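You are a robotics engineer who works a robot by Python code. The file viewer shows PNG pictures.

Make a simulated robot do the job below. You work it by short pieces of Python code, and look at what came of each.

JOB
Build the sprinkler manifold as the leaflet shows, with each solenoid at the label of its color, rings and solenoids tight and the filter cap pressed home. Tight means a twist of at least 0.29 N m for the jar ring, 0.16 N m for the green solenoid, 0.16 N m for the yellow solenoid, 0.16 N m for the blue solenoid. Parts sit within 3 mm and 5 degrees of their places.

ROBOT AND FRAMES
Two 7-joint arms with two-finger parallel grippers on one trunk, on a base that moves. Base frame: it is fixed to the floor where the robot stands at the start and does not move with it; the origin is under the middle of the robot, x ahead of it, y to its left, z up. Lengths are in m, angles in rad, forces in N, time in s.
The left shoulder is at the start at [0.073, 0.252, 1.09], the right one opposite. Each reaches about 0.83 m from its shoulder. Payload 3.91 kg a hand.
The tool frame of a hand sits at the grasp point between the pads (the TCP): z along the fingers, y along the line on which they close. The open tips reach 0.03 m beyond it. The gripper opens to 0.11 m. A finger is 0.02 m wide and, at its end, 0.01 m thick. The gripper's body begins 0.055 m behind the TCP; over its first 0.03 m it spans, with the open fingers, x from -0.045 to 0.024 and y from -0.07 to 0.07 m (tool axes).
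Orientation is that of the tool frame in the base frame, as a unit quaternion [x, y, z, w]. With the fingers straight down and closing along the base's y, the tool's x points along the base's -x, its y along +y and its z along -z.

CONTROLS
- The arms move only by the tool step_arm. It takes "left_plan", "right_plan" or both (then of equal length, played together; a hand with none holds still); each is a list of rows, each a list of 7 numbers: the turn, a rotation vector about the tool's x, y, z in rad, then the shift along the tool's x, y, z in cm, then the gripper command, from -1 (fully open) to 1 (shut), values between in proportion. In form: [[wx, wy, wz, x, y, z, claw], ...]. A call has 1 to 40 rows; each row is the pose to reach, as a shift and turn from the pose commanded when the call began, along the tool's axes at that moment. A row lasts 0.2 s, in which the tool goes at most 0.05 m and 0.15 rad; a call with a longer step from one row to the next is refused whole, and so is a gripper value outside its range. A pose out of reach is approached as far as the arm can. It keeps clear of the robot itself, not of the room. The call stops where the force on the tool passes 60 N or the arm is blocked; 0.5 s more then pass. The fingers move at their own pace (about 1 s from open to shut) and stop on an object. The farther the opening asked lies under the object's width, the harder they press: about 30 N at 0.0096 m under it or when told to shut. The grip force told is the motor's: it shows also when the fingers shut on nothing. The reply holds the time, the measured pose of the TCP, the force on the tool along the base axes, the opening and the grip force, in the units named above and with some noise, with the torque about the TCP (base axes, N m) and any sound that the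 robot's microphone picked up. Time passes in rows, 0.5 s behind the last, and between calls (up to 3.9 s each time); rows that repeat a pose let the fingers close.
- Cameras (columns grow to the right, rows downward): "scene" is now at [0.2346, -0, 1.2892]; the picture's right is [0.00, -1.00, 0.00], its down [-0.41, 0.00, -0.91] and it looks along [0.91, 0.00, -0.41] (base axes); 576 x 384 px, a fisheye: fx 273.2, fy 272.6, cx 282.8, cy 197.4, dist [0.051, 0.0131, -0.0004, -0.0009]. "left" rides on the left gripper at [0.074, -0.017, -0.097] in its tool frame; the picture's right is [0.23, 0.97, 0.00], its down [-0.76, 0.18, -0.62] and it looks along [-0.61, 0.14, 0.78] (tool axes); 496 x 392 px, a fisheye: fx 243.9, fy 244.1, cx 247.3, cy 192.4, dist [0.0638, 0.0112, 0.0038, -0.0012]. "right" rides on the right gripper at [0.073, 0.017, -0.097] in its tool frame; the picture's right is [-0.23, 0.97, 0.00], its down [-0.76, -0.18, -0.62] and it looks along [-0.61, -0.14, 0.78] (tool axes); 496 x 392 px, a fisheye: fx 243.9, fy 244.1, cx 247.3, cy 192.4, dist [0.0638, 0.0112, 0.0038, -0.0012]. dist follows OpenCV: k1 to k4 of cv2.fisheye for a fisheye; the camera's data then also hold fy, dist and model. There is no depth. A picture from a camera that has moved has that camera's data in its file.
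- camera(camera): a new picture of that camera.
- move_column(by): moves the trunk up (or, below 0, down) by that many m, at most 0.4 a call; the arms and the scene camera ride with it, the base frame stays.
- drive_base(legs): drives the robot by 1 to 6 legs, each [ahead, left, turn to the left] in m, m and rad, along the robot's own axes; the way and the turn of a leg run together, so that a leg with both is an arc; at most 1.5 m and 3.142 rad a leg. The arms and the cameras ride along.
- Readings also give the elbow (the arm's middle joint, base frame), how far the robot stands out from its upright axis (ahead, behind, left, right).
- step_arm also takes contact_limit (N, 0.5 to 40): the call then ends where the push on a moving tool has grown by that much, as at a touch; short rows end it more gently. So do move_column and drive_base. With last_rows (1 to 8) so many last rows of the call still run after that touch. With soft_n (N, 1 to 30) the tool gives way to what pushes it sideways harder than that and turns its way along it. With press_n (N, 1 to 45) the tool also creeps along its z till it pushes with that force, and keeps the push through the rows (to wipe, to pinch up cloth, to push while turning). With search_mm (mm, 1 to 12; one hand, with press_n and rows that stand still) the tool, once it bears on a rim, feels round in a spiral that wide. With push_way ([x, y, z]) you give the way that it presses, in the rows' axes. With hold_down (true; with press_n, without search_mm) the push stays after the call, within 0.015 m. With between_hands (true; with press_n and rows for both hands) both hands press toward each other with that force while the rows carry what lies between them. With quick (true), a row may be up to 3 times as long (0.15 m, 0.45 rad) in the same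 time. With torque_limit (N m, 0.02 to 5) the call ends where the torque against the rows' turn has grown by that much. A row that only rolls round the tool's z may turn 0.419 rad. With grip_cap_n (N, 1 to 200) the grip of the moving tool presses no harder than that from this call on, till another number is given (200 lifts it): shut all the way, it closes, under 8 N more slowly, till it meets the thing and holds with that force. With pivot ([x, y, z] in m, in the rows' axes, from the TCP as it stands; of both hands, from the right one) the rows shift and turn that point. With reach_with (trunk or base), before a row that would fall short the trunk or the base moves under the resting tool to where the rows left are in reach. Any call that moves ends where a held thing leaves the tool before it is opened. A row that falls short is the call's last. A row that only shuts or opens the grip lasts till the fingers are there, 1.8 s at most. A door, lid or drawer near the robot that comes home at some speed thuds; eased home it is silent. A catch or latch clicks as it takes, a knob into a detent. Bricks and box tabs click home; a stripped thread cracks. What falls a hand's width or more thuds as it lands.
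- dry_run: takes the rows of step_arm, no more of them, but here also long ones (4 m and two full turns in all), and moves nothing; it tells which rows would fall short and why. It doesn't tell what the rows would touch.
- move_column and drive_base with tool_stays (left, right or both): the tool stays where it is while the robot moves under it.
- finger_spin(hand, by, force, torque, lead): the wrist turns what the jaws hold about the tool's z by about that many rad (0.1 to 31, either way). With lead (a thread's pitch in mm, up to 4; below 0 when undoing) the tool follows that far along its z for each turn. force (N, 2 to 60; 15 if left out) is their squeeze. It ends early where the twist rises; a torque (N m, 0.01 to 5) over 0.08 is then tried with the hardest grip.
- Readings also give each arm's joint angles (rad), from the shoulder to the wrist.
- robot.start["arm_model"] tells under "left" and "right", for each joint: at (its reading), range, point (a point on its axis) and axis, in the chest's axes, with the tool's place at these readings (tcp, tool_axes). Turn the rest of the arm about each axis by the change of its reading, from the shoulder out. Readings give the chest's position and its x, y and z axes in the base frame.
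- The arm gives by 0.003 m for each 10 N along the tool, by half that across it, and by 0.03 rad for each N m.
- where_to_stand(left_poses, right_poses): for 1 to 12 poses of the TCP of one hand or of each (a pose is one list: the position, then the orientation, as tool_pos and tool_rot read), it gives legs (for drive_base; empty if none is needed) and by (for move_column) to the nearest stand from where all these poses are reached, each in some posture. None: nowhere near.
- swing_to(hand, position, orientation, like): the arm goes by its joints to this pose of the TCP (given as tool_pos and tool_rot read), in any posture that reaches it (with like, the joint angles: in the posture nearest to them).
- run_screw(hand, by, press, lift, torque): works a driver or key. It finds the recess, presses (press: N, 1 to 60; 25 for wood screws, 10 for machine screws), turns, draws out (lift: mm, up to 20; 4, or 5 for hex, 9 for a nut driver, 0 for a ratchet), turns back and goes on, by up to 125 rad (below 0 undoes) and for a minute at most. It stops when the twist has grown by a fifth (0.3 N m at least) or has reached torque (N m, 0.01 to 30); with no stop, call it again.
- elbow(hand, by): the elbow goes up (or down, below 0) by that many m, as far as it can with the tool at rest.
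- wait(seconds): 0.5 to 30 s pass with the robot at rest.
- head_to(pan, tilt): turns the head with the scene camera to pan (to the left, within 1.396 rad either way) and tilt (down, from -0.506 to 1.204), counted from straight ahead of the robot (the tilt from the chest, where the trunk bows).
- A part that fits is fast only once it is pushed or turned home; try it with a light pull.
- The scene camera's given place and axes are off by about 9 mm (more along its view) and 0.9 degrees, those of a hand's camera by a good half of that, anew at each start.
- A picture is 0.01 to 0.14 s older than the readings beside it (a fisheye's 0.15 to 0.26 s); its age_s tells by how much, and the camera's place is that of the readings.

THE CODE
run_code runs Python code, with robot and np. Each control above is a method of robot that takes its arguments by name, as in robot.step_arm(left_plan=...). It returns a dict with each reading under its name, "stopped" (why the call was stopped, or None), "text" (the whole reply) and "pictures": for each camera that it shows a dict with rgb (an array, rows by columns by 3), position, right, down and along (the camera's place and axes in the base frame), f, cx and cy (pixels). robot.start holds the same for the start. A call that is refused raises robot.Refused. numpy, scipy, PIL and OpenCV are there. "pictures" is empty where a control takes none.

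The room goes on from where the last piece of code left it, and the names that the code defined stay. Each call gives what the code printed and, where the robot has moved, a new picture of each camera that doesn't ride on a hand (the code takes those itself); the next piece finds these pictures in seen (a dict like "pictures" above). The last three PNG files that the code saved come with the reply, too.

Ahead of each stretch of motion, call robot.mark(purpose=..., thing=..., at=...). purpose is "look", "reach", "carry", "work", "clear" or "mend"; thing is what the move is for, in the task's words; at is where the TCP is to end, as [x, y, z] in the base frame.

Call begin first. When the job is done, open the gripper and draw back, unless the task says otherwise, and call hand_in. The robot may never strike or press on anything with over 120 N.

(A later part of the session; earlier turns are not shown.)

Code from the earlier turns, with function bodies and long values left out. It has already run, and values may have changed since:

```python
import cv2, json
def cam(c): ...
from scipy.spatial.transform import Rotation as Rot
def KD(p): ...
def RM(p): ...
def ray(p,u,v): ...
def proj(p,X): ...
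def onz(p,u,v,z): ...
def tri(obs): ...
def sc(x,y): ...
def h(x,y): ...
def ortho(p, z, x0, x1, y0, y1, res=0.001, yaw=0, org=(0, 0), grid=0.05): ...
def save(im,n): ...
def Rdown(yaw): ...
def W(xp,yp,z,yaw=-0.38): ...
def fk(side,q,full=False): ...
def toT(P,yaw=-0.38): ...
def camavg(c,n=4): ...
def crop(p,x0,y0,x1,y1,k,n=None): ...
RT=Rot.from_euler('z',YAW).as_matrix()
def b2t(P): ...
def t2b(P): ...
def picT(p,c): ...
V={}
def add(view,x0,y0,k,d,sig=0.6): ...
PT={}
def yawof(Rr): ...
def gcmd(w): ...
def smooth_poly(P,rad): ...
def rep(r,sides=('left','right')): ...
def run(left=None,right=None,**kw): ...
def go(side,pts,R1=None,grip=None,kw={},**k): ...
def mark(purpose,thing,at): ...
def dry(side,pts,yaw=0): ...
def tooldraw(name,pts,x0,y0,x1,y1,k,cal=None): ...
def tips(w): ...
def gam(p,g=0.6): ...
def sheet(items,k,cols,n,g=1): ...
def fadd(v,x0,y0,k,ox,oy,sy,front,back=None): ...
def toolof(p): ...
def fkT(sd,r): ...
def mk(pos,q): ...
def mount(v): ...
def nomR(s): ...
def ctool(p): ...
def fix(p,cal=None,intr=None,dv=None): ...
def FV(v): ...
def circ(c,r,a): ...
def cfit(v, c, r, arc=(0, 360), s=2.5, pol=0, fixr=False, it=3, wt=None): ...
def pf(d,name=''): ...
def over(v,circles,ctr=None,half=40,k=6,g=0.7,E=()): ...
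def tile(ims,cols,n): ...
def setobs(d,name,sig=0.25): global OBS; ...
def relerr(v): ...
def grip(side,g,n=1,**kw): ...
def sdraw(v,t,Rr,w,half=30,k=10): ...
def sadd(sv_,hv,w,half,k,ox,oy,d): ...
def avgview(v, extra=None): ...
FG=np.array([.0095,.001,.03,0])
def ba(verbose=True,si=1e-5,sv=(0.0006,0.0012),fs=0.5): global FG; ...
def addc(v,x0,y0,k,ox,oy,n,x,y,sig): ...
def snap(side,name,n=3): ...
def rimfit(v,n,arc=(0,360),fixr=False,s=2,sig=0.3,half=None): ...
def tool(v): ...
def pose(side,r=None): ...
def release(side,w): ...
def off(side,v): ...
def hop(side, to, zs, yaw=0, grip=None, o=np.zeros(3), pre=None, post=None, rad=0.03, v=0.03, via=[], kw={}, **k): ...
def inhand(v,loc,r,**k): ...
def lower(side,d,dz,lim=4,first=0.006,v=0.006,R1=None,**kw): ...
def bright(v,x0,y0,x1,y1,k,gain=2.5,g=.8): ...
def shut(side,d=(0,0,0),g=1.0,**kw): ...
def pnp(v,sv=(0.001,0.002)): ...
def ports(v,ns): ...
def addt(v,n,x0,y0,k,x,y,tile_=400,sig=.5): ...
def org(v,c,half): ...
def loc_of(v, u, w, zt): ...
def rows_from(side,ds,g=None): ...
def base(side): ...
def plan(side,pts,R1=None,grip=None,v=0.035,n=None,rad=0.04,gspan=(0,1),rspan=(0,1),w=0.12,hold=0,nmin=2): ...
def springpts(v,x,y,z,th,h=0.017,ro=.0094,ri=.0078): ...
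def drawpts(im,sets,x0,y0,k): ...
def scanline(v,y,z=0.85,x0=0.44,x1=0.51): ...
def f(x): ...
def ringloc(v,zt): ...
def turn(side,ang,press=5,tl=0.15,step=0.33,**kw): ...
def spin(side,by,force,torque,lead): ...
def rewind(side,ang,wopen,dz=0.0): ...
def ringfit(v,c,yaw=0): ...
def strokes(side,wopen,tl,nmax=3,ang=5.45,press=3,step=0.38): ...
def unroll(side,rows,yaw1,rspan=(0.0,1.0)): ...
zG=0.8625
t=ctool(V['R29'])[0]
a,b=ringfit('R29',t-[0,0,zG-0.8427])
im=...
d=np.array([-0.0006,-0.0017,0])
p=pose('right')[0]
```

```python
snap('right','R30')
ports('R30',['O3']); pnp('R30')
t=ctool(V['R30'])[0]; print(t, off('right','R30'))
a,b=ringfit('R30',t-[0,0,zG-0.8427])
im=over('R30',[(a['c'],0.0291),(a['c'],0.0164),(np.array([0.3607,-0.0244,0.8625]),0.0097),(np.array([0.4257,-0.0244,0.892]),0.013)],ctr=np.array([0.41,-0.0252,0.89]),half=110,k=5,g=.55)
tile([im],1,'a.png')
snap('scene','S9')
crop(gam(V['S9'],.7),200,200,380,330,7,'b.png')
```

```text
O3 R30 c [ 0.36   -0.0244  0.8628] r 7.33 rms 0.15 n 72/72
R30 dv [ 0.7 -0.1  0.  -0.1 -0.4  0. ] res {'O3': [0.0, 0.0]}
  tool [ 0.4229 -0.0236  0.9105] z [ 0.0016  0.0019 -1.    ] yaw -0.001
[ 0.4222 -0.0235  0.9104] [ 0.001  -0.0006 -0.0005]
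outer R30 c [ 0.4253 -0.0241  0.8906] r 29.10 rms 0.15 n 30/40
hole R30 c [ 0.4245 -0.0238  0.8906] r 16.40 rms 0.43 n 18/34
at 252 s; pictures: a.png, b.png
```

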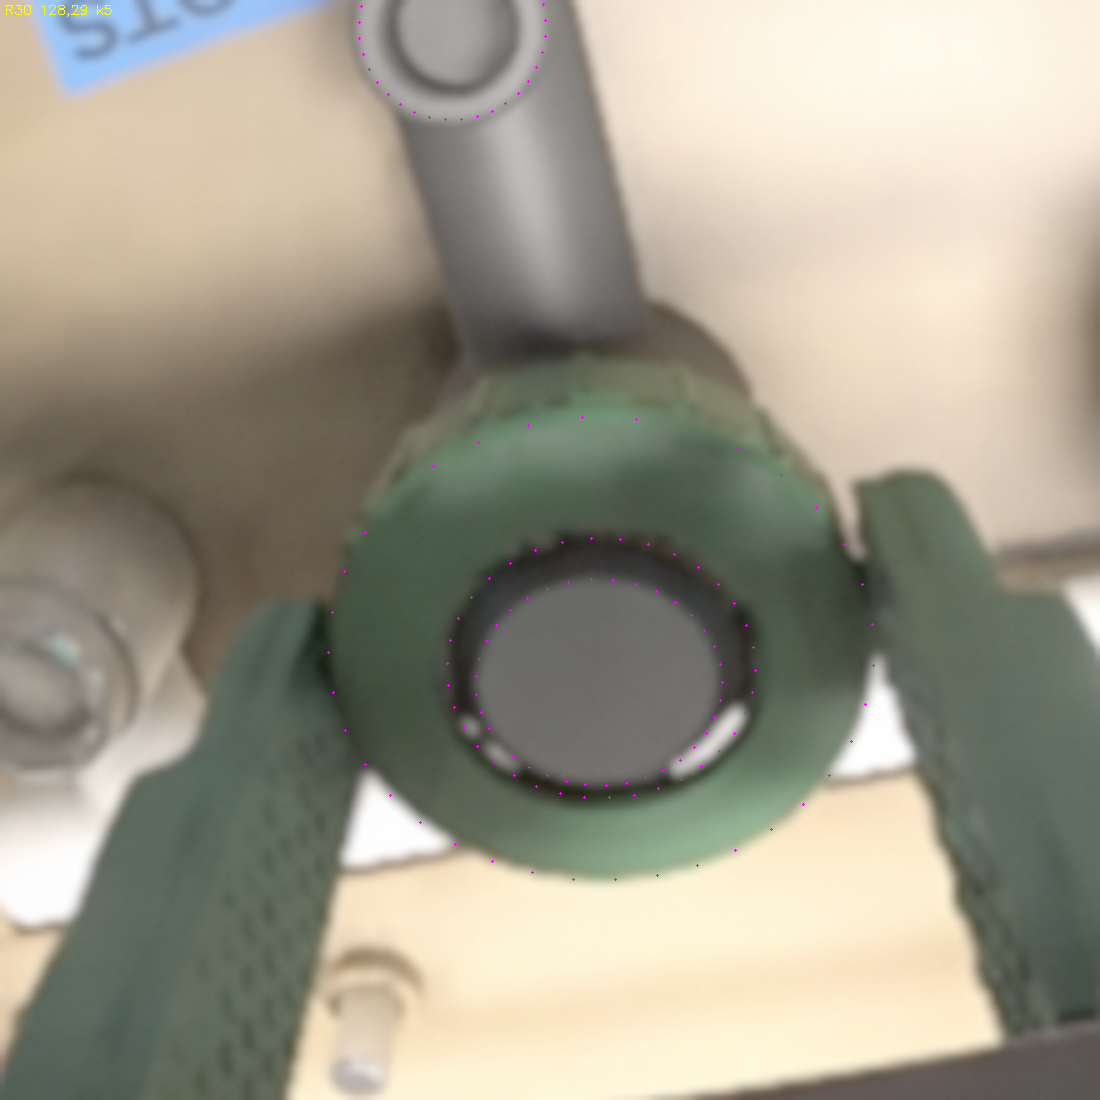

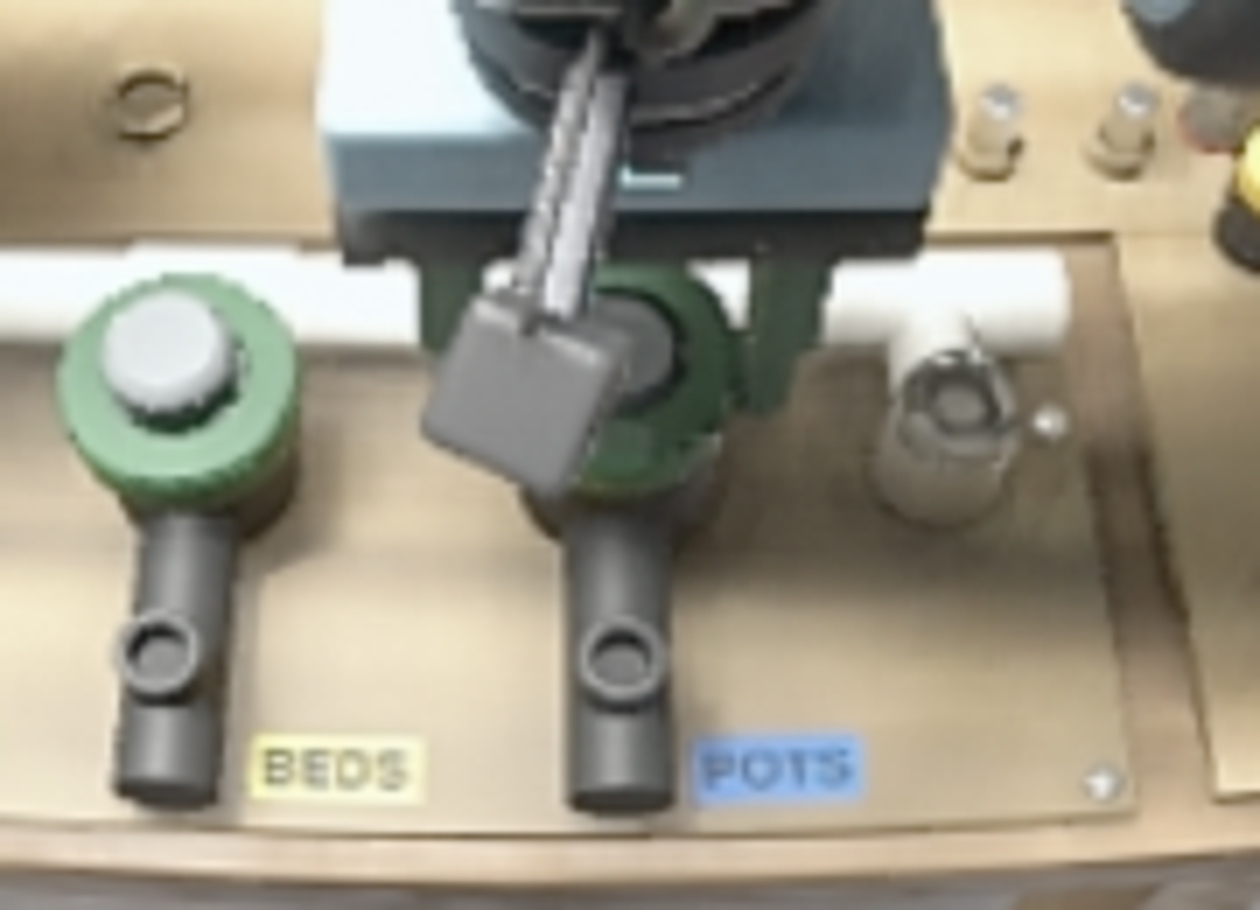

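```python
ims=[np.array(crop(gam(V[v],.55),180,95,320,215,6)) for v in ('R27','R28','R29','R30')]
for im in ims:
    for y in range(0,720,60): cv2.line(im,(410,y),(430,y),(255,0,255),1)
tile(ims,2,'a.png')
for v in ('R29','R30'):
    d=cfit(v,[0.4257,-0.0244,0.892],0.013,pol=-1,s=3,arc=(80,280));pf(d,'dome')
print([k for k in V])
```

```text
dome R29 c [ 0.4271 -0.0242  0.892 ] r 12.87 rms 0.14 n 40/40
dome R30 c [ 0.4253 -0.0246  0.892 ] r 12.76 rms 0.13 n 40/40
['S0', 'L0', 'R0', 'S1', 'L1', 'R1', 'L2', 'R2', 'S2', 'S3', 'L3', 'L4', 'L5', 'S4', 'R3', 'L6', 'L7', 'L8', 'S5', 'L9', 'L10', 'L11', 'L12', 'L13', 'L14', 'S6', 'R4', 'L15', 'L16', 'L17', 'L18', 'L19', 'R5', 'L20', 'R6', 'R7', 'R8', 'R9', 'R10', 'R11', 'R12', 'R13', 'S7', 'R14', 'R15', 'R16', 'R17', 'R18', 'R19', 'L21', 'L22', 'R20', 'S8', 'L23', 'L24', 'L25', 'L26', 'L27', 'L28', 'L29', 'L30', 'R21', 'R22', 'R23', 'R24', 'R25', 'L31', 'L32', 'L33', 'L34', 'L35', 'L36', 'L37', 'L38', 'L39', 'L40', 'L41', 'L42', 'R26', 'R27', 'R28', 'R29', 'R30', 'S9']
at 252 s; pictures: a.png
```

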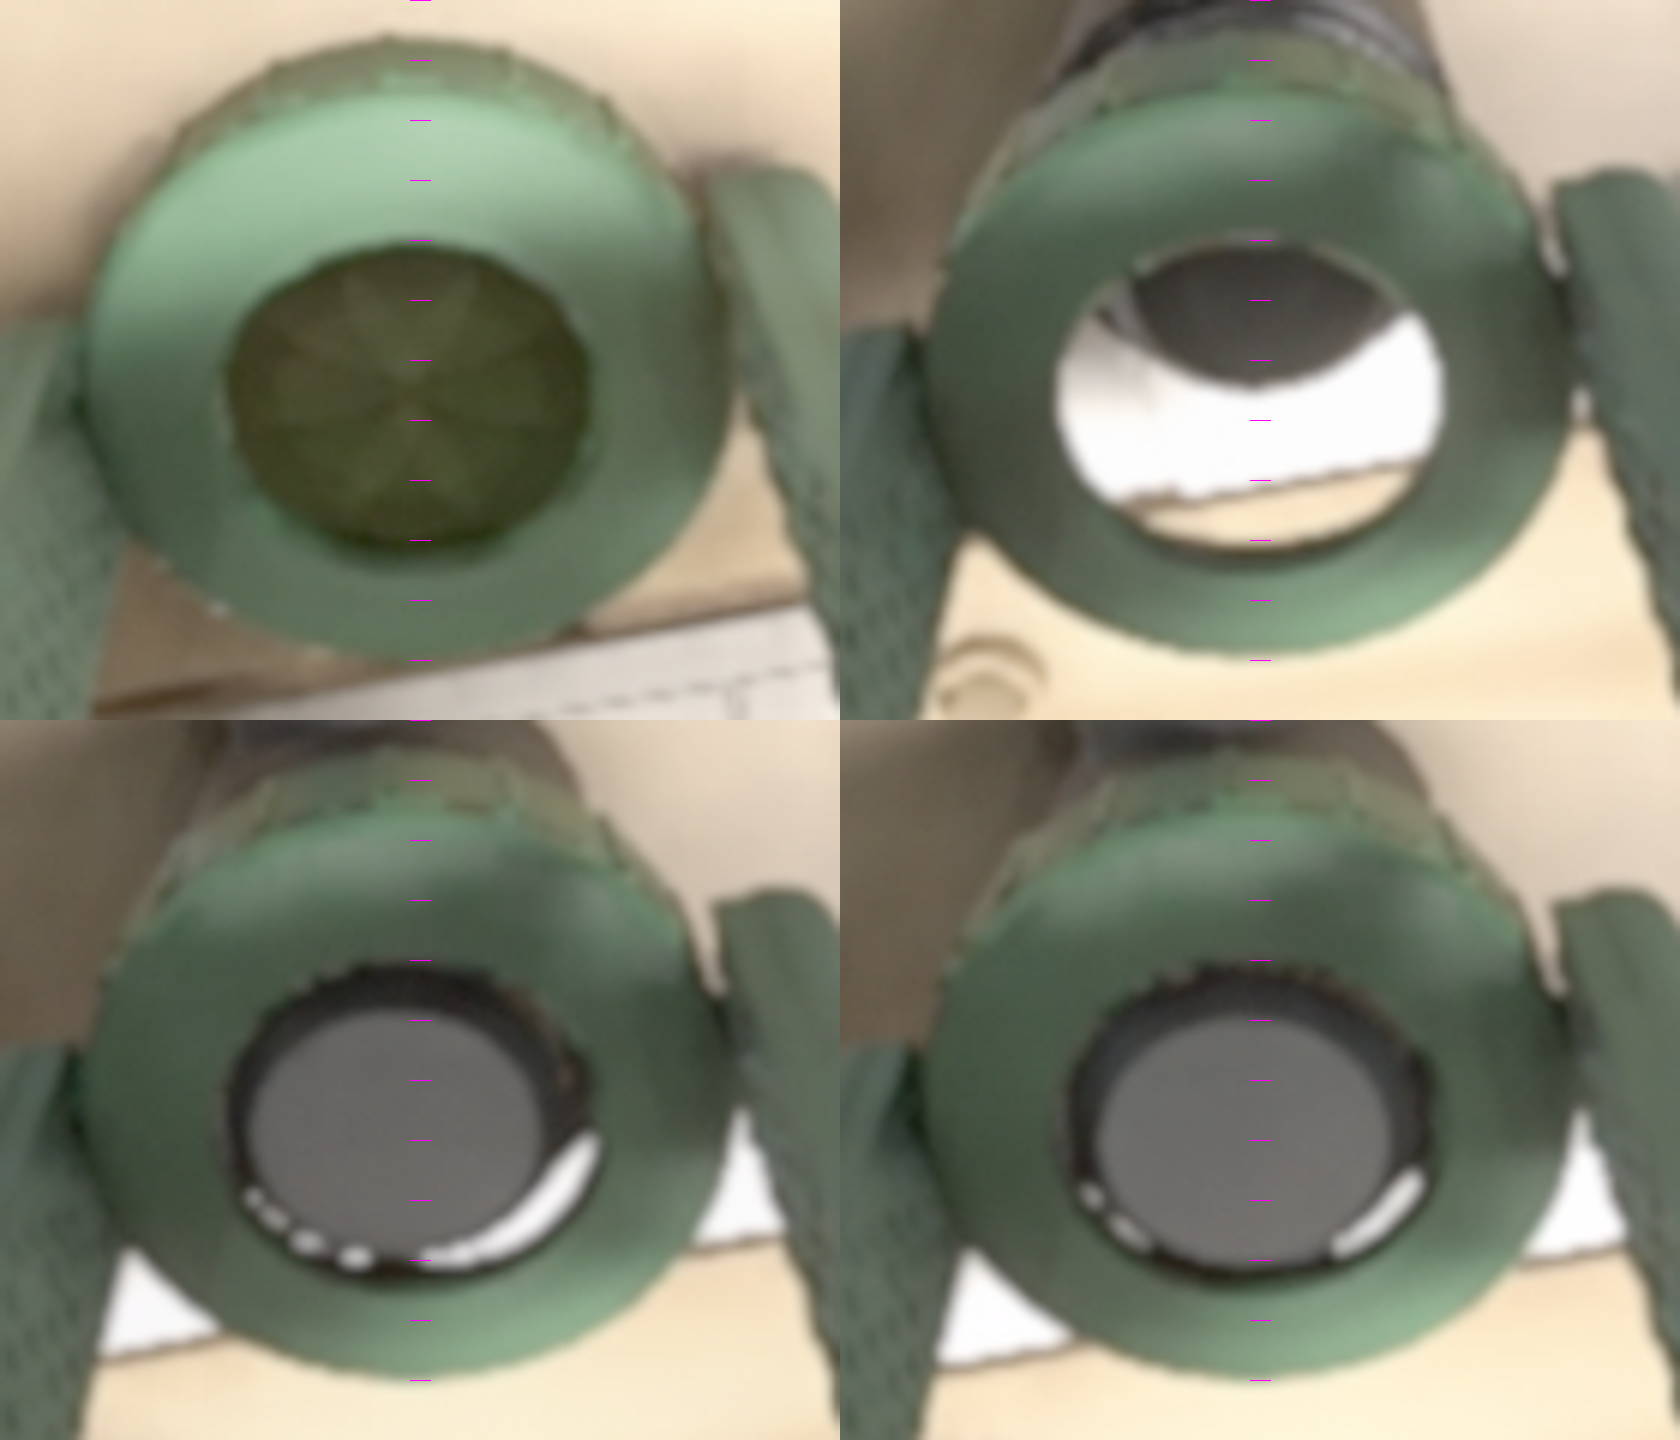

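```python
d=np.array([0.0006,-0.0008,0])
r=run(right=rows_from('right',[d*.5+[0,0,.002],d+[0,0,.002],d+[0,0,-.001],d+[0,0,-.004],d+[0,0,-.008],d+[0,0,-.012],d+[0,0,-.015]]),contact_limit=4)
p=pose('right')[0]; print('ring bottom',p[2]-zG+0.8285)
```

```text
right p [ 0.4239 -0.0255  0.9029] yaw 0.001 tilt [0.0035 0.0028] F [ 1.  -0.4  1. ] T [ 0.06  0.03 -0.02] w 0.0573 gf 30.0 q [2.019, 0.332, -1.555, 1.915, -1.63, 1.583, -1.559]
   {'stopped': "stopped in row 7 (right hand): the force on the tool changed by as much as was asked; the commanded pose now lies on the row's line, as far along as the tool got", 't': 253.7, "right joints allow a turn about the tool's z of": [4.538, -1.396], 'stopped in row 7 (right hand)': "the force on the tool changed by as much as was asked; the commanded pose now lies on the row's line, as far along as the tool got"} {}
ring bottom 0.8689
at 254 s; pictures: scene
```

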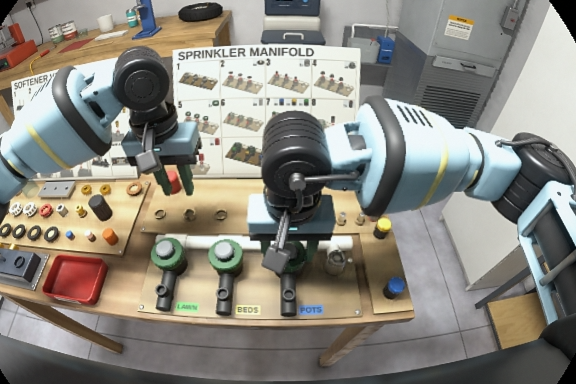

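```python
snap('right','R31')
ports('R31',['O3']); pnp('R31')
t=ctool(V['R31'])[0]; print(t, off('right','R31'))
a,b=ringfit('R31',t-[0,0,zG-0.8427])
d=cfit('R31',[0.4257,-0.0244,0.892],0.013,pol=-1,s=3,arc=(80,280));pf(d,'dome')
im=over('R31',[(a['c'],0.0291),(a['c'],0.0164),(np.array([0.3607,-0.0244,0.8625]),0.0097),(np.array([0.4257,-0.0244,0.892]),0.013)],ctr=np.array([0.41,-0.0252,0.88]),half=110,k=5,g=.55)
tile([im],1,'a.png')
```

```text
O3 R31 c [ 0.3613 -0.025   0.8628] r 7.44 rms 0.14 n 72/72
R31 dv [-0.5  0.4 -0.1  0.2  0.3 -0. ] res {'O3': [0.0, -0.0]}
  tool [ 0.4242 -0.0243  0.9022] z [ 0.0023  0.0031 -1.    ] yaw 0.000
[ 0.4248 -0.0247  0.9022] [ 0.0003  0.0011 -0.0007]
outer R31 c [ 0.4266 -0.0247  0.8824] r 29.10 rms 0.25 n 30/40
hole R31 c [ 0.4267 -0.0245  0.8824] r 16.40 rms 0.54 n 16/34
dome R31 c [ 0.4265 -0.0248  0.892 ] r 12.67 rms 0.30 n 31/40
at 254 s; pictures: a.png
```

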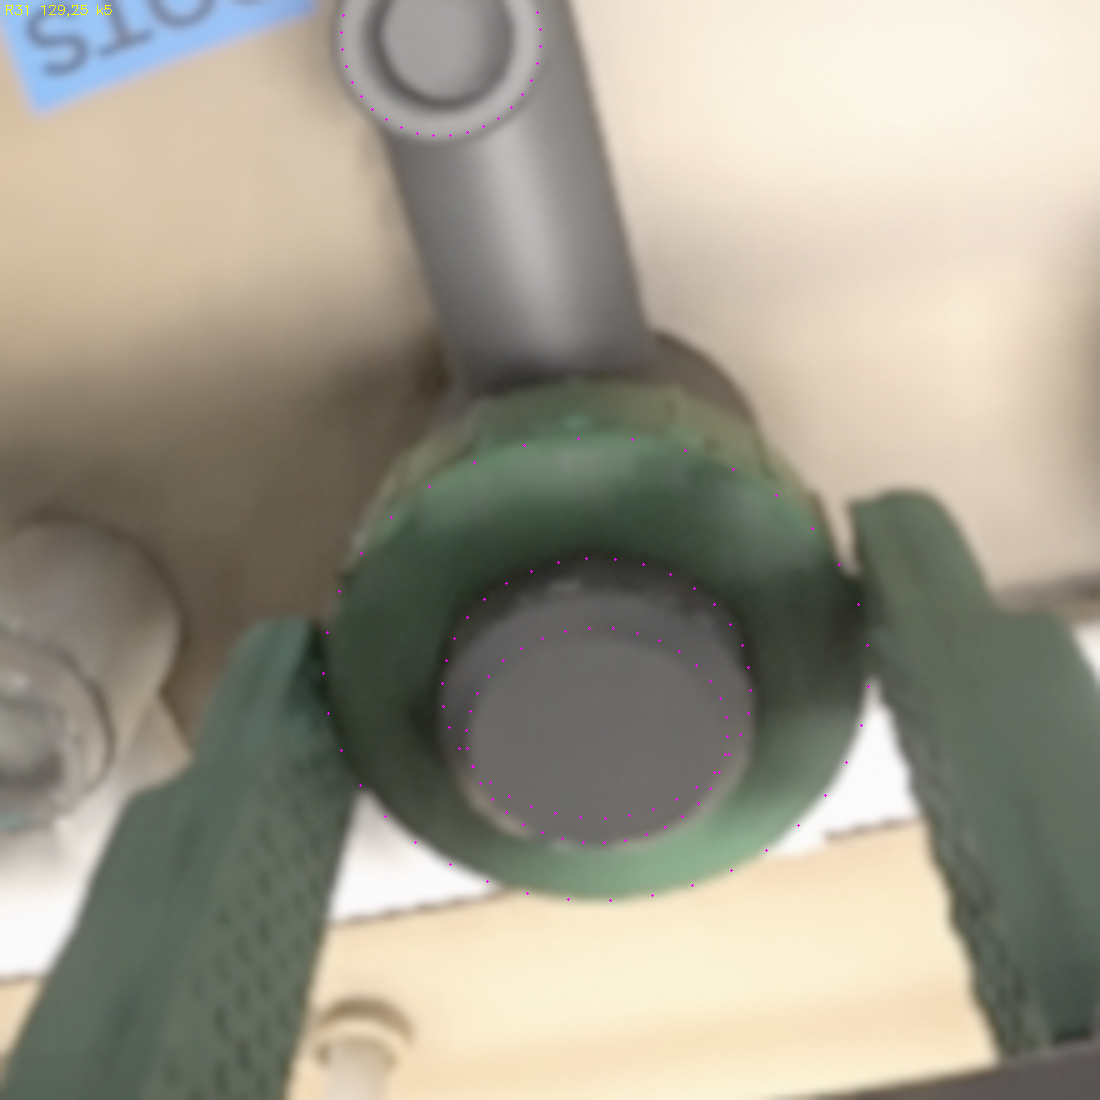

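```python
mark('work','third jar ring',[0.4257,-0.0244,0.894])
try:
    r=turn('right',4.3,press=5,tl=.2,step=.38,pivot=[-0.0017,0,0])
except robot.Refused as e:
    print('refused',e)
```

```text
right p [ 0.4267 -0.026   0.8991] yaw 1.980 tilt [ 0.003  -0.0033] F [ 2.  -0.4  5.6] T [-0.03  0.01  0.07] w 0.0573 gf 29.8 q [1.843, 0.314, -1.37, 1.904, -1.745, 1.763, 2.71]
   {'stopped': None, 't': 257.1, "right joints allow a turn about the tool's z of": [0.349, -5.585]} {}
at 257 s; pictures: scene
```

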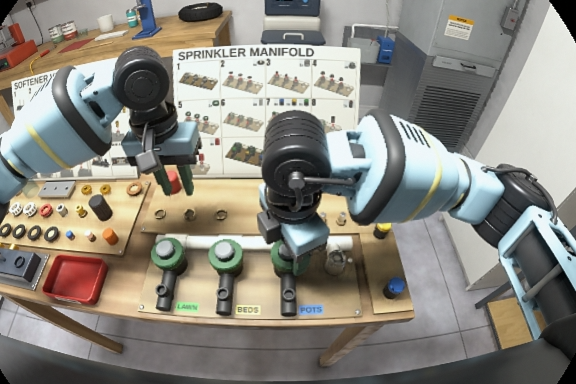

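```python
def rewind2(side,ang,wopen,d):
    g=gcmd(wopen);n=int(np.ceil(abs(ang)/0.4))+1;w_=np.r_[0.5,np.ones(n-2),0.5];a=-np.cumsum(w_)/w_.sum()*ang
    s=pose(side)[1].inv().apply(d)*100
    rows=[[0,0,0,0,0,0,g]]+[[0,0,float(x),*map(float,s*min(1,3*x/-ang)),g] for x in a];rows.append(rows[-1][:6]+[1.0])
    return run(**{side:rows})
r=rewind2('right',5.45,0.067,np.array([-0.0011,0.0012,0.0004]))
r=turn('right',5.45,press=3,tl=.22,step=.38)
```

```text
right p [ 0.4257 -0.0254  0.8982] yaw 1.150 tilt [-0.      0.0028] F [ 0.2 -0.8  0.3] T [-0.01  0.04  0.01] w 0.0563 gf 29.7 q [2.012, 0.333, -1.546, 1.911, -1.635, 1.59, -2.716]
   {'stopped': None, 't': 262.3, "right joints allow a turn about the tool's z of": [5.76, -0.175]} {}
right p [ 0.4262 -0.0234  0.8971] yaw 1.982 tilt [ 0.0037 -0.0014] F [ 2.6 -0.6  1.8] T [0.02 0.03 0.  ] w 0.0558 gf 29.8 q [1.766, 0.295, -1.29, 1.908, -1.806, 1.841, 2.698]
   {'stopped': None, 't': 266.5, "right joints allow a turn about the tool's z of": [0.349, -5.585]} {}
at 266 s; pictures: scene
```

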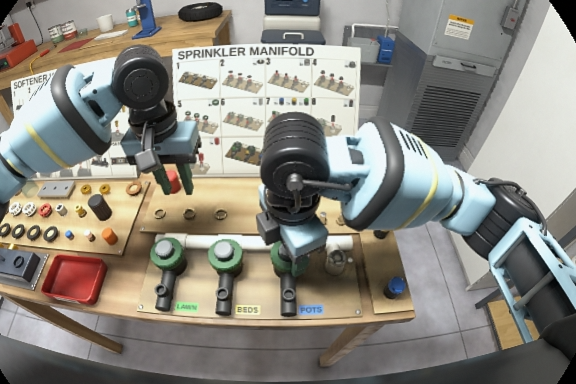

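```python
r=strokes('right',0.067,0.22,nmax=2)
```

```text
right p [ 0.4255 -0.0232  0.8969] yaw 1.150 tilt [ 0.0043 -0.0014] F [ 0.3 -0.2 -1.6] T [-0.01  0.02 -0.02] w 0.0569 gf 29.3 q [2.011, 0.33, -1.566, 1.908, -1.641, 1.578, -2.716]
   {'stopped': None, 't': 271.2, "right joints allow a turn about the tool's z of": [5.76, -0.175]} {}
right p [ 0.4262 -0.0236  0.8951] yaw 1.977 tilt [ 0.0019 -0.0007] F [2.6 0.6 2.6] T [-0.01 -0.03  0.01] w 0.0569 gf 29.5 q [1.751, 0.295, -1.293, 1.904, -1.82, 1.836, 2.693]
   {'stopped': None, 't': 275.4, "right joints allow a turn about the tool's z of": [0.349, -5.585]} {}
right p [ 0.4255 -0.0249  0.8946] yaw 1.150 tilt [0.0042 0.0071] F [-0.4 -0.2  0.4] T [-0.01 -0.04  0.  ] w 0.0567 gf 30.1 q [2.019, 0.333, -1.573, 1.909, -1.637, 1.564, -2.714]
   {'stopped': None, 't': 280.2, "right joints allow a turn about the tool's z of": [5.76, -0.175]} {}
right p [ 0.4252 -0.0255  0.8928] yaw -2.537 tilt [0.0017 0.001 ] F [-1.1  1.4  1.3] T [ 0.24  0.05 -0.15] w 0.0567 gf 29.8 q [1.873, 0.319, -1.421, 1.904, -1.735, 1.71, 0.951]
   {'stopped': 'stopped in row 12 (right hand): the torque grew by the amount asked; the commanded pose is now the measured one', 't': 283.5, "right joints allow a turn about the tool's z of": [2.094, -3.84], 'stopped in row 12 (right hand)': 'the torque grew by the amount asked; the commanded pose is now the measured one'} {}
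at 284 s; pictures: scene
```

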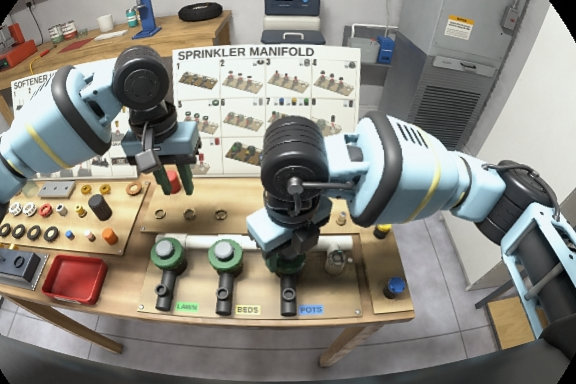

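```python
r=turn('right',0.5,press=0,tl=.7,step=.06)
```

```text
right p [ 0.4252 -0.0257  0.8927] yaw -3.013 tilt [0.0077 0.0022] F [ 0.5 -0.6  0.1] T [ 0.12 -0.03  0.58] w 0.0567 gf 29.9 q [1.847, 0.316, -1.393, 1.908, -1.756, 1.738, 1.426]
   {'stopped': None, 't': 287.7, "right joints allow a turn about the tool's z of": [1.571, -4.363]} {}
at 288 s; pictures: scene
```

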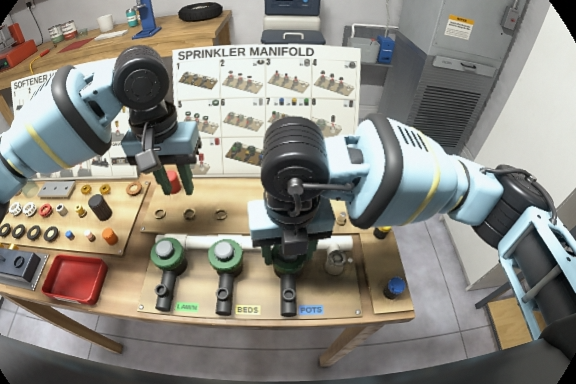

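```python
def bp(p,yaw): return [*map(float,t2b(p)),*map(float,(Rot.from_matrix(RT)*Rdown(yaw)).as_quat())]
rp=[bp([0.3605,0.1857,z],y) for z in (0.89,0.94) for y in (1.15,0,-1.57,-3.1,-4.3)]+[bp([0.5987,-0.196,0.88],0),bp([0.3681,-0.206,0.88],0)]
print(robot.where_to_stand(right_poses=rp)['text'])
print(robot.where_to_stand(left_poses=[bp([0.6187,0.2327,0.88],0),bp([0.424,-0.1105,0.89],0)])['text'])
dry('right',[[0.4252,-0.0257,0.94],[0.3605,0.1857,0.94],[0.3605,0.1857,0.89]],-1.57)
```

```text
legs: [[0.0, 0.075, 0.0]]
by: 0.0
legs: [[0.075, 0.0, 0.0]]
by: -0.2
right hand would fall short: row 2, 3 (row 2: the arm would meet the robot's body; short by 0.018 m and 0.0 rad; no clear posture reaches the last pose from here; it does with the base 0.071 m ahead and 0.071 to the left; it does with the tool turned by [0.244, -0.122, 0.0] rad about the base axes; with reach_with the robot looks for a place from which the rows are in reach)
at 288 s; pictures: scene
```

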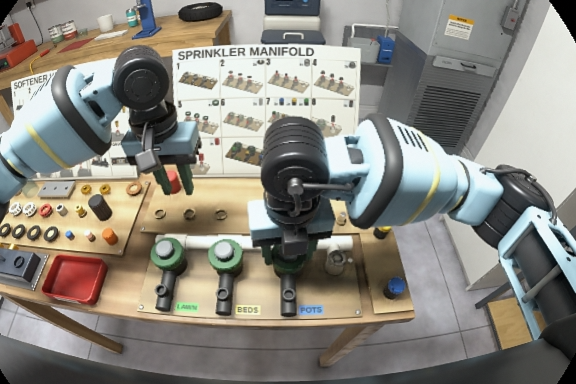

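```python
for y in (0,1.1,-1.57,-3.0):
    print('R O1 yaw',y); dry('right',[[0.3605,0.1857,0.90]],y)
print('R O2'); dry('right',[[0.3606,0.0806,0.93],[0.3606,0.0806,0.885]],-1.57)
print('R cap'); dry('right',[[0.6187,0.2327,0.88]],-1.57)
for y in (0,-1.57,-0.8):
    print('L green',y); dry('left',[[0.5987,-0.196,0.88]],y)
print('L F'); dry('left',[[0.424,-0.1105,0.93],[0.424,-0.1105,0.89]],0)
print('L P1'); dry('left',[[0.5242,-0.096,0.93],[0.5242,-0.096,0.875]],0)
print('L cap'); dry('left',[[0.6187,0.2327,0.93],[0.6187,0.2327,0.88]],0)
print('L O1'); dry('left',[[0.3605,0.1857,0.93],[0.3605,0.1857,0.885]],0)
```

```text
R O1 yaw 0
right hand would fall short: row 1 (row 1: the arm would meet the robot's body; short by 0.01 m and 0.14 rad; no clear posture reaches the last pose from here; it does with the base 0.071 m ahead and 0.071 to the left; it does with the tool turned by [0.227, -0.122, 0.0] rad about the base axes; with reach_with the robot looks for a place from which the rows are in reach)
R O1 yaw 1.1
right hand would fall short: row 1 (row 1: joint 6, 7 at its end (1 is at the shoulder); short by 0.064 m and 0.628 rad; no clear posture reaches the last pose from here; it does with the base 0.071 m ahead and 0.071 to the left; it does with the tool turned by [0.262, -0.035, 0.0] rad about the base axes; with reach_with the robot looks for a place from which the rows are in reach)
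R O1 yaw -1.57
right hand would fall short: row 1 (row 1: the arm would meet the robot's body; short by 0.01 m and 0.07 rad; no clear posture reaches the last pose from here; it does with the base 0.071 m ahead and 0.071 to the left; it does with the tool turned by [0.244, -0.122, 0.0] rad about the base axes; with reach_with the robot looks for a place from which the rows are in reach)
R O1 yaw -3.0
right hand would fall short: row 1 (row 1: the arm would meet the robot's body; short by 0.008 m and 0.0 rad; no clear posture reaches the last pose from here; it does with the base 0.071 m ahead and 0.071 to the left; it does with the tool turned by [0.244, -0.087, 0.0] rad about the base axes; with reach_with the robot looks for a place from which the rows are in reach)
R O2
every row is in reach
R cap
right hand would fall short: row 1 (row 1: the arm would meet the other arm; short by 0.2 m and 0.908 rad; no clear posture reaches the last pose from here; it does with the base 0.141 m ahead and 0.141 to the left and the trunk moved by -0.15; with reach_with the robot looks for a place from which the rows are in reach)
L green 0
left hand would fall short: row 1 (row 1: the arm would meet the other arm; short by 0.242 m and 0.0 rad; no clear posture reaches the last pose from here; it does with the base 0.0 m ahead and -0.2 to the left; with reach_with the robot looks for a place from which the rows are in reach)
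L green -1.57
left hand would fall short: row 1 (row 1: the arm would meet the other arm; short by 0.109 m and 0.454 rad; no clear posture reaches the last pose from here; it does with the base 0.0 m ahead and -0.2 to the left; with reach_with the robot looks for a place from which the rows are in reach)
L green -0.8
left hand would fall short: row 1 (row 1: the arm would meet the other arm; short by 0.111 m and 0.227 rad; no clear posture reaches the last pose from here; it does with the base 0.0 m ahead and -0.2 to the left; with reach_with the robot looks for a place from which the rows are in reach)
L F
left hand would fall short: row 1, 2 (row 1: the arm would meet the other arm; short by 0.177 m and 0.0 rad; the last pose is in reach with the trunk moved by -0.2 m; with reach_with the robot looks for a place from which the rows are in reach)
L P1
left hand would fall short: row 1, 2 (row 1: the arm would meet the other arm; short by 0.148 m and 0.0 rad; the last pose is in reach with the trunk moved by -0.15 m; with reach_with the robot looks for a place from which the rows are in reach)
L cap
every row is in reach
L O1
every row is in reach
at 288 s; pictures: scene
```

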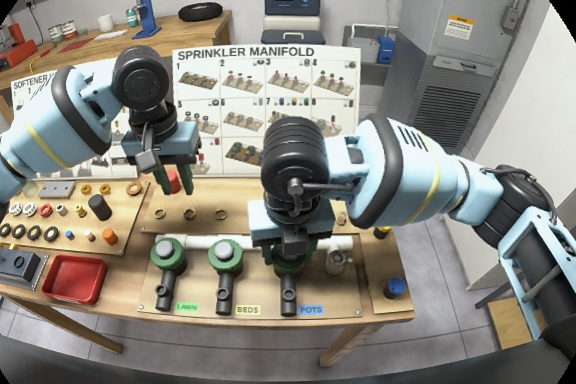

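```python
P={1:np.array([0.5242,-0.096,0.855]),2:np.array([0.5242,-0.1357,0.854]),3:np.array([0.5247,-0.1757,0.854])}
mark('reach','first plunger',[0.5247,-0.1757,0.875])
r=hop('right',[0.5247,-0.1757,0.903],0.94,-np.pi/2,gcmd(0.026),pre=gcmd(0.068),v=.035,gspan=(.3,.85),rspan=(.2,.9))
snap('right','R32')
print(ctool(V['R32'])[0])
im=over('R32',[(P[3],0.0055),(P[2],0.0055),(P[1],0.0055),(np.array([0.5345,-0.2081,0.8665]),0.0095),(np.array([0.494,-0.2127,0.8637]),0.014),(np.array([0.5987,-0.196,0.8636]),0.014)],half=140,k=4,g=.7)
tile([im],1,'a.png')
```

```text
right p [ 0.5231 -0.1751  0.9026] yaw -1.592 tilt [-0.005   0.0033] F [ 0.3 -0.1  0.2] T [-0.01  0.   -0.01] w 0.0259 gf 0.0 q [1.92, 0.653, -1.396, 1.749, -1.679, 1.665, -0.471]
   {'stopped': None, 't': 293.2, "right joints allow a turn about the tool's z of": [3.491, -2.443]} {}
[ 0.5227 -0.1755  0.9028]
at 293 s; pictures: scene, a.png
```

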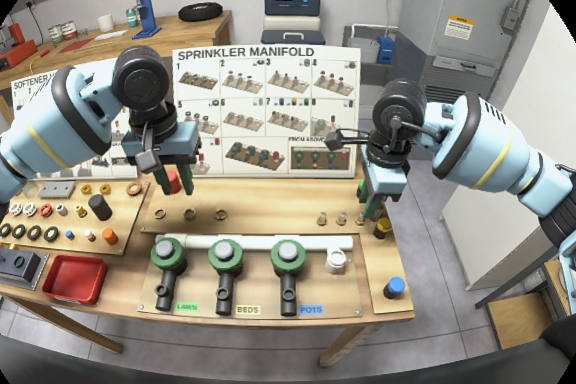

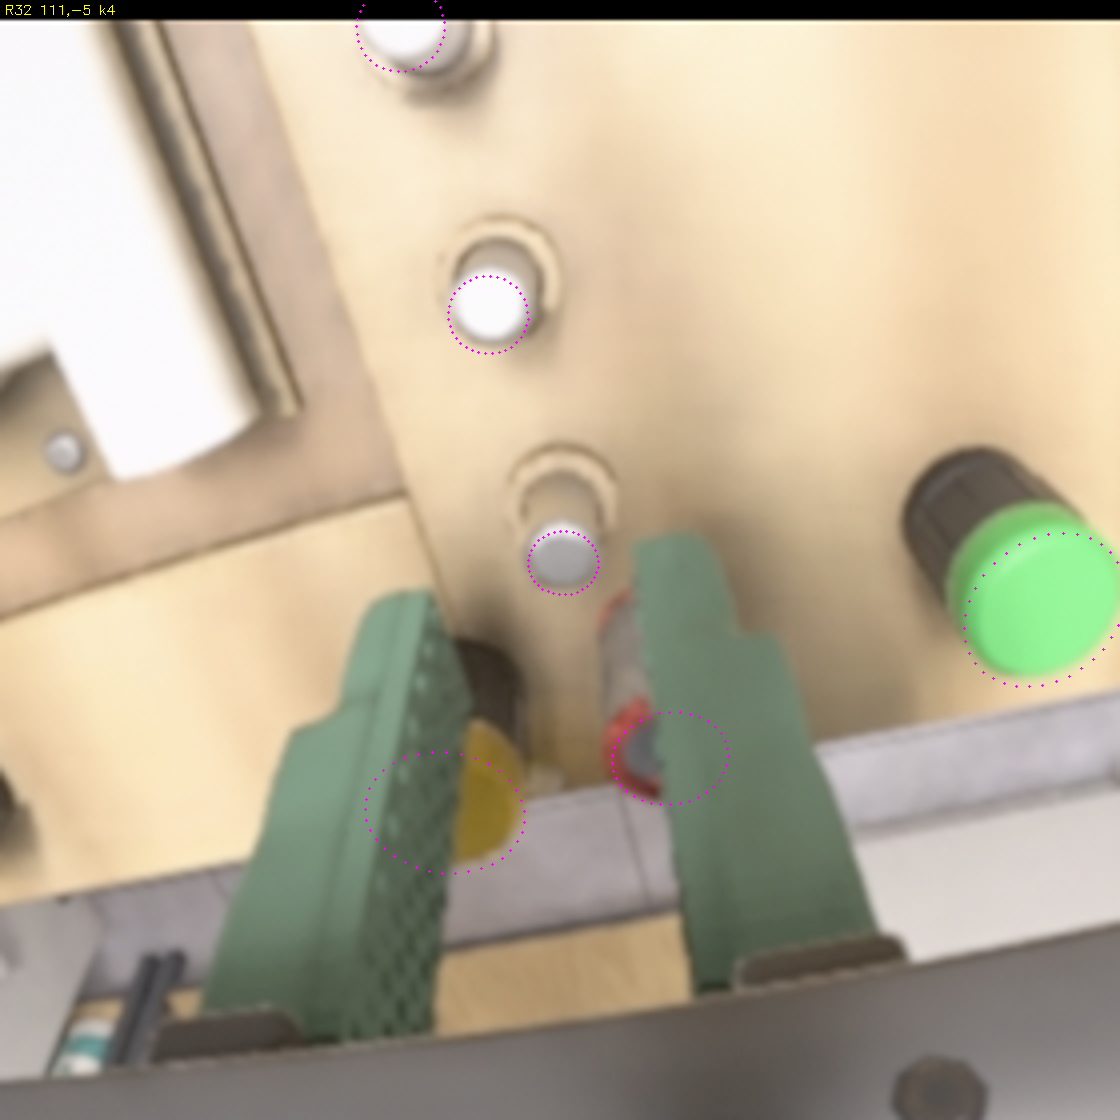

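```python
print(list(PT))
ims=[]
for v in ('R26','R27','R32'):
    for i in (1,2,3):
        u=proj(FV(v),P[i])
        if u[1]>8 and u[0]>8:
            ims.append(over(v,[(P[i],0.0052),(P[i]*[1,1,0]+[0,0,0.8285],0.0052)],half=32,k=7,g=1.0))
tile(ims,3,'a.png')
```

```text
['B1', 'B2', 'B3', 'D1', 'D2', 'D3', 'F', 'G1', 'G2', 'G3', 'O1', 'O2', 'O3', 'P1', 'P2', 'P3', 'V1', 'V2', 'V3', 'blu', 'cap', 'grn', 'sBBL', 'sBBR', 'sBFL', 'sBFR', 'sO1', 'sO2', 'sTBL', 'sTBR', 'sTFL', 'scr', 'yel', 'D1d', 'D2d', 'D3d', 'V1r', 'V2r', 'V3r', 'K1', 'Sp1', 'Sp2', 'Sp3', 'K2', 'sT2', 'N1', 'N2', 'N3', 'B1f', 'B2f']
at 293 s; pictures: a.png
```

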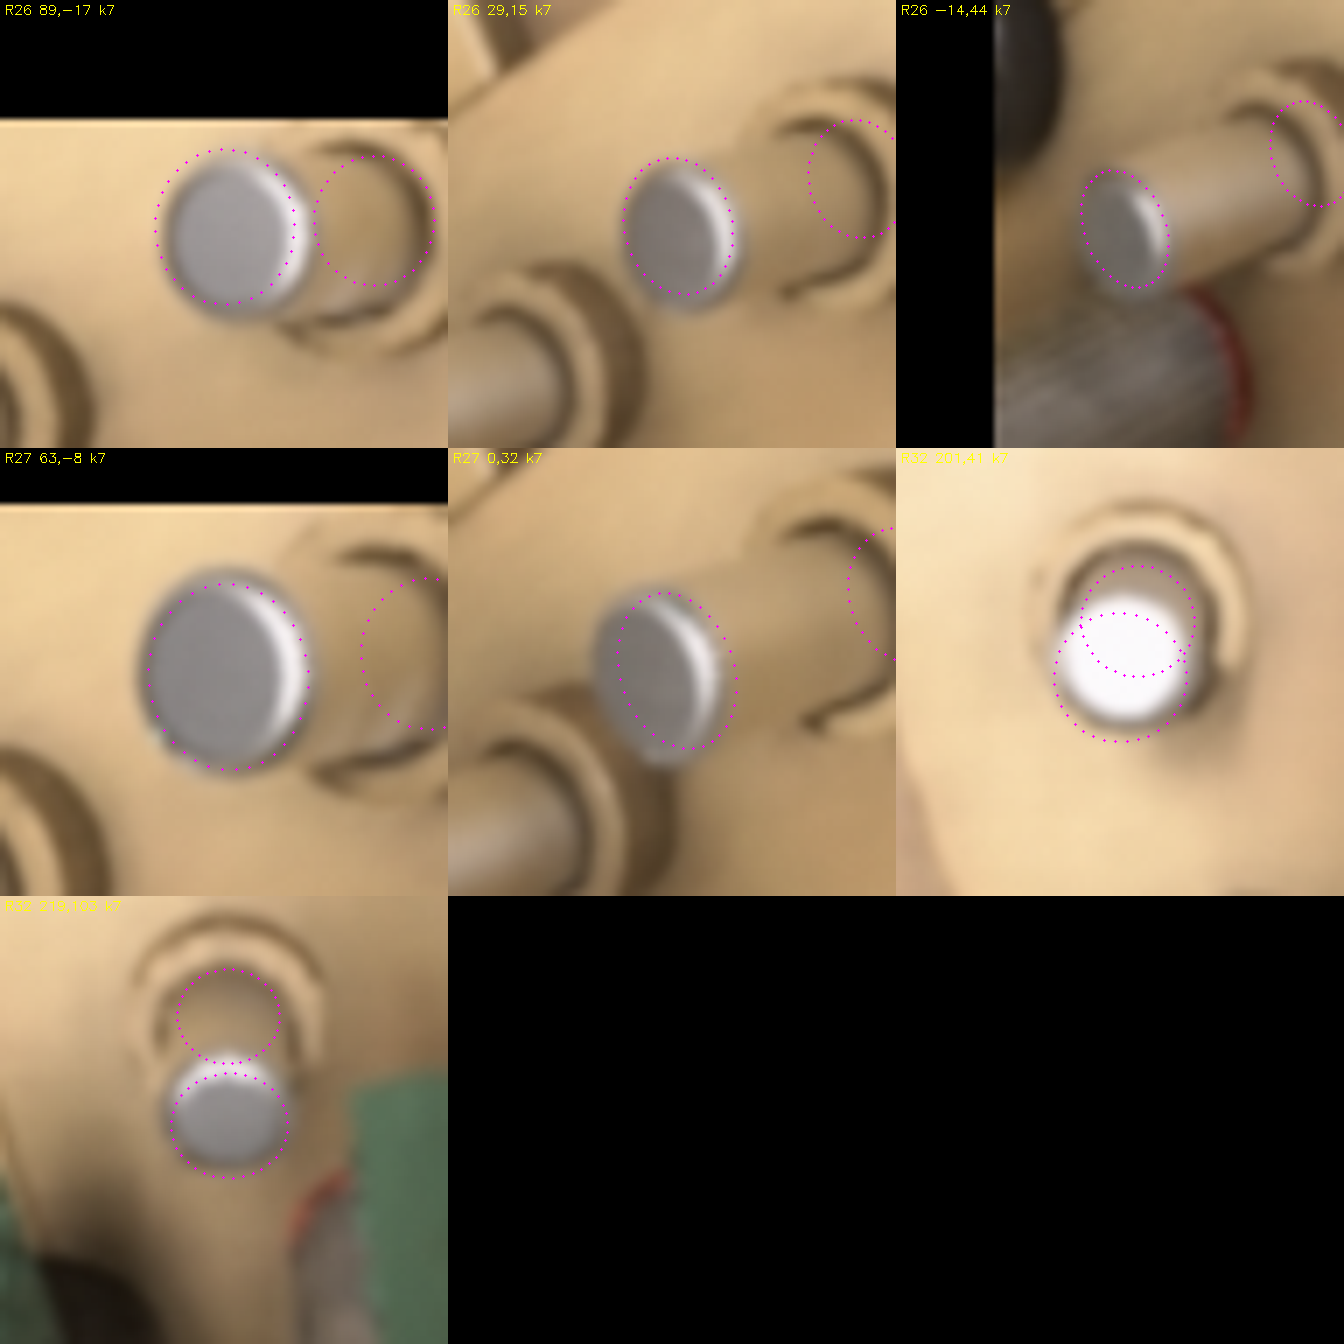

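```python
c=onz(FV('R32'),251.3,134.9,0.8545);print(c, tool('R32')[0], off('right','R32'))
d=cfit('R32',c,0.0047,pol=0,s=1.2,fixr=True);pf(d,'P3')
tg=np.array([c[0],c[1],0.8735])-off('right','R32');print(tg)
r=go('right',[tg+[0,0,.018],tg],-np.pi/2,kw=dict(contact_limit=4),v=.012,rad=.005,rspan=(0,.4))
snap('right','R33')
print(ctool(V['R33'])[0])
crop(gam(V['R33'],.8),150,60,350,260,5,'a.png')
```

```text
[ 0.5248 -0.1751  0.8545] [ 0.5227 -0.1755  0.9028] [-0.0003 -0.0004  0.0002]
P3 R32 c [ 0.5247 -0.1755  0.8545] r 4.70 rms 0.31 n 42/72
[ 0.5252 -0.1747  0.8733]
right p [ 0.5257 -0.1766  0.8732] yaw -1.571 tilt [-0.006  -0.0057] F [0.2 0.1 0.6] T [ 0.   -0.01  0.02] w 0.0259 gf 0.1 q [1.876, 0.646, -1.422, 1.726, -1.726, 1.623, -0.51]
   {'stopped': None, 't': 294.9, "right joints allow a turn about the tool's z of": [3.491, -2.443]} {}
[ 0.5265 -0.1764  0.873 ]
at 295 s; pictures: scene, a.png
```

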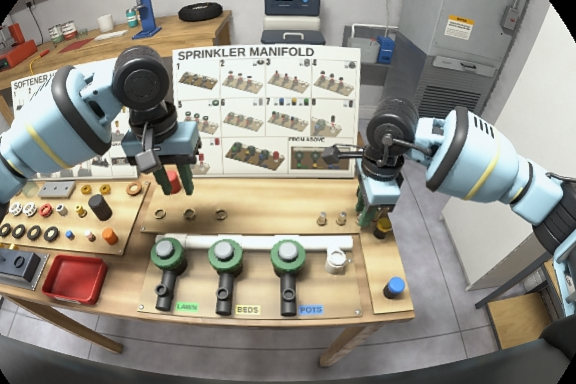

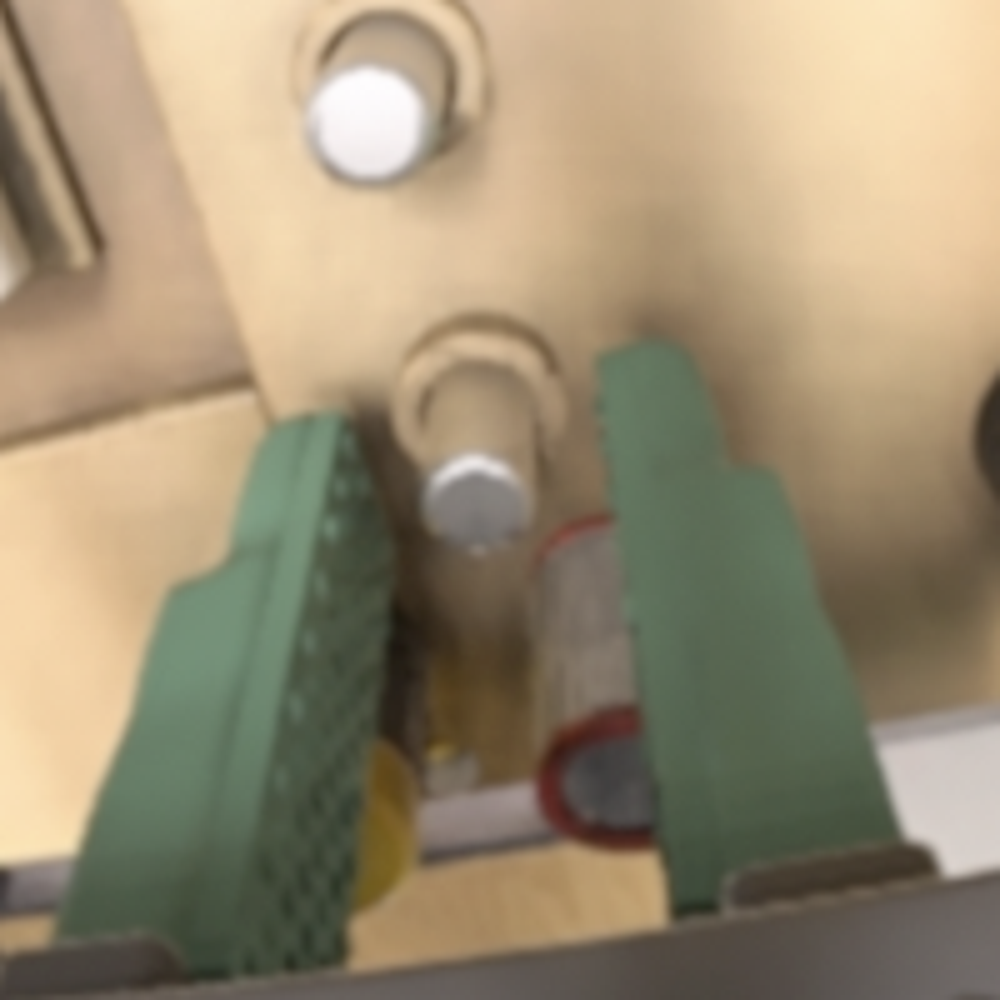

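```python
c=onz(FV('R33'),150+478/5-.5,60+505/5-.5,0.8545)
d=cfit('R33',c,0.0047,pol=0,s=1.2,fixr=True);pf(d,'P3')
t,Rr=tool('R33');loc=Rr.inv().apply(d['c']-t);print(c,t,loc)
print('finger model',FG)
```

```text
P3 R33 c [ 0.5251 -0.1764  0.8545] r 4.70 rms 0.28 n 31/72
[ 0.5253 -0.1756  0.8545] [ 0.5265 -0.1764  0.873 ] [ 0.0001 -0.0013  0.0185]
finger model [0.0095 0.0006 0.0295 0.0195]
at 295 s; pictures: none, as the robot has not moved
```

```python
r=shut('right',(-0.0011,0.0003,0),grip_cap_n=15)
snap('right','R34');print(ctool(V['R34'])[0])
crop(gam(V['R34'],.8),190,100,310,220,8,'a.png')
```

```text
right p [ 0.5243 -0.1759  0.8737] yaw -1.574 tilt [ 0.0006 -0.0028] F [0.  0.4 0.5] T [-0.02  0.01  0.  ] w 0.0108 gf 13.9 q [1.876, 0.651, -1.422, 1.738, -1.731, 1.621, -0.499]
   {'stopped': None, 't': 296.1, "right joints allow a turn about the tool's z of": [3.491, -2.443]} {}
[ 0.5243 -0.1759  0.8732]
at 296 s; pictures: scene, a.png
```

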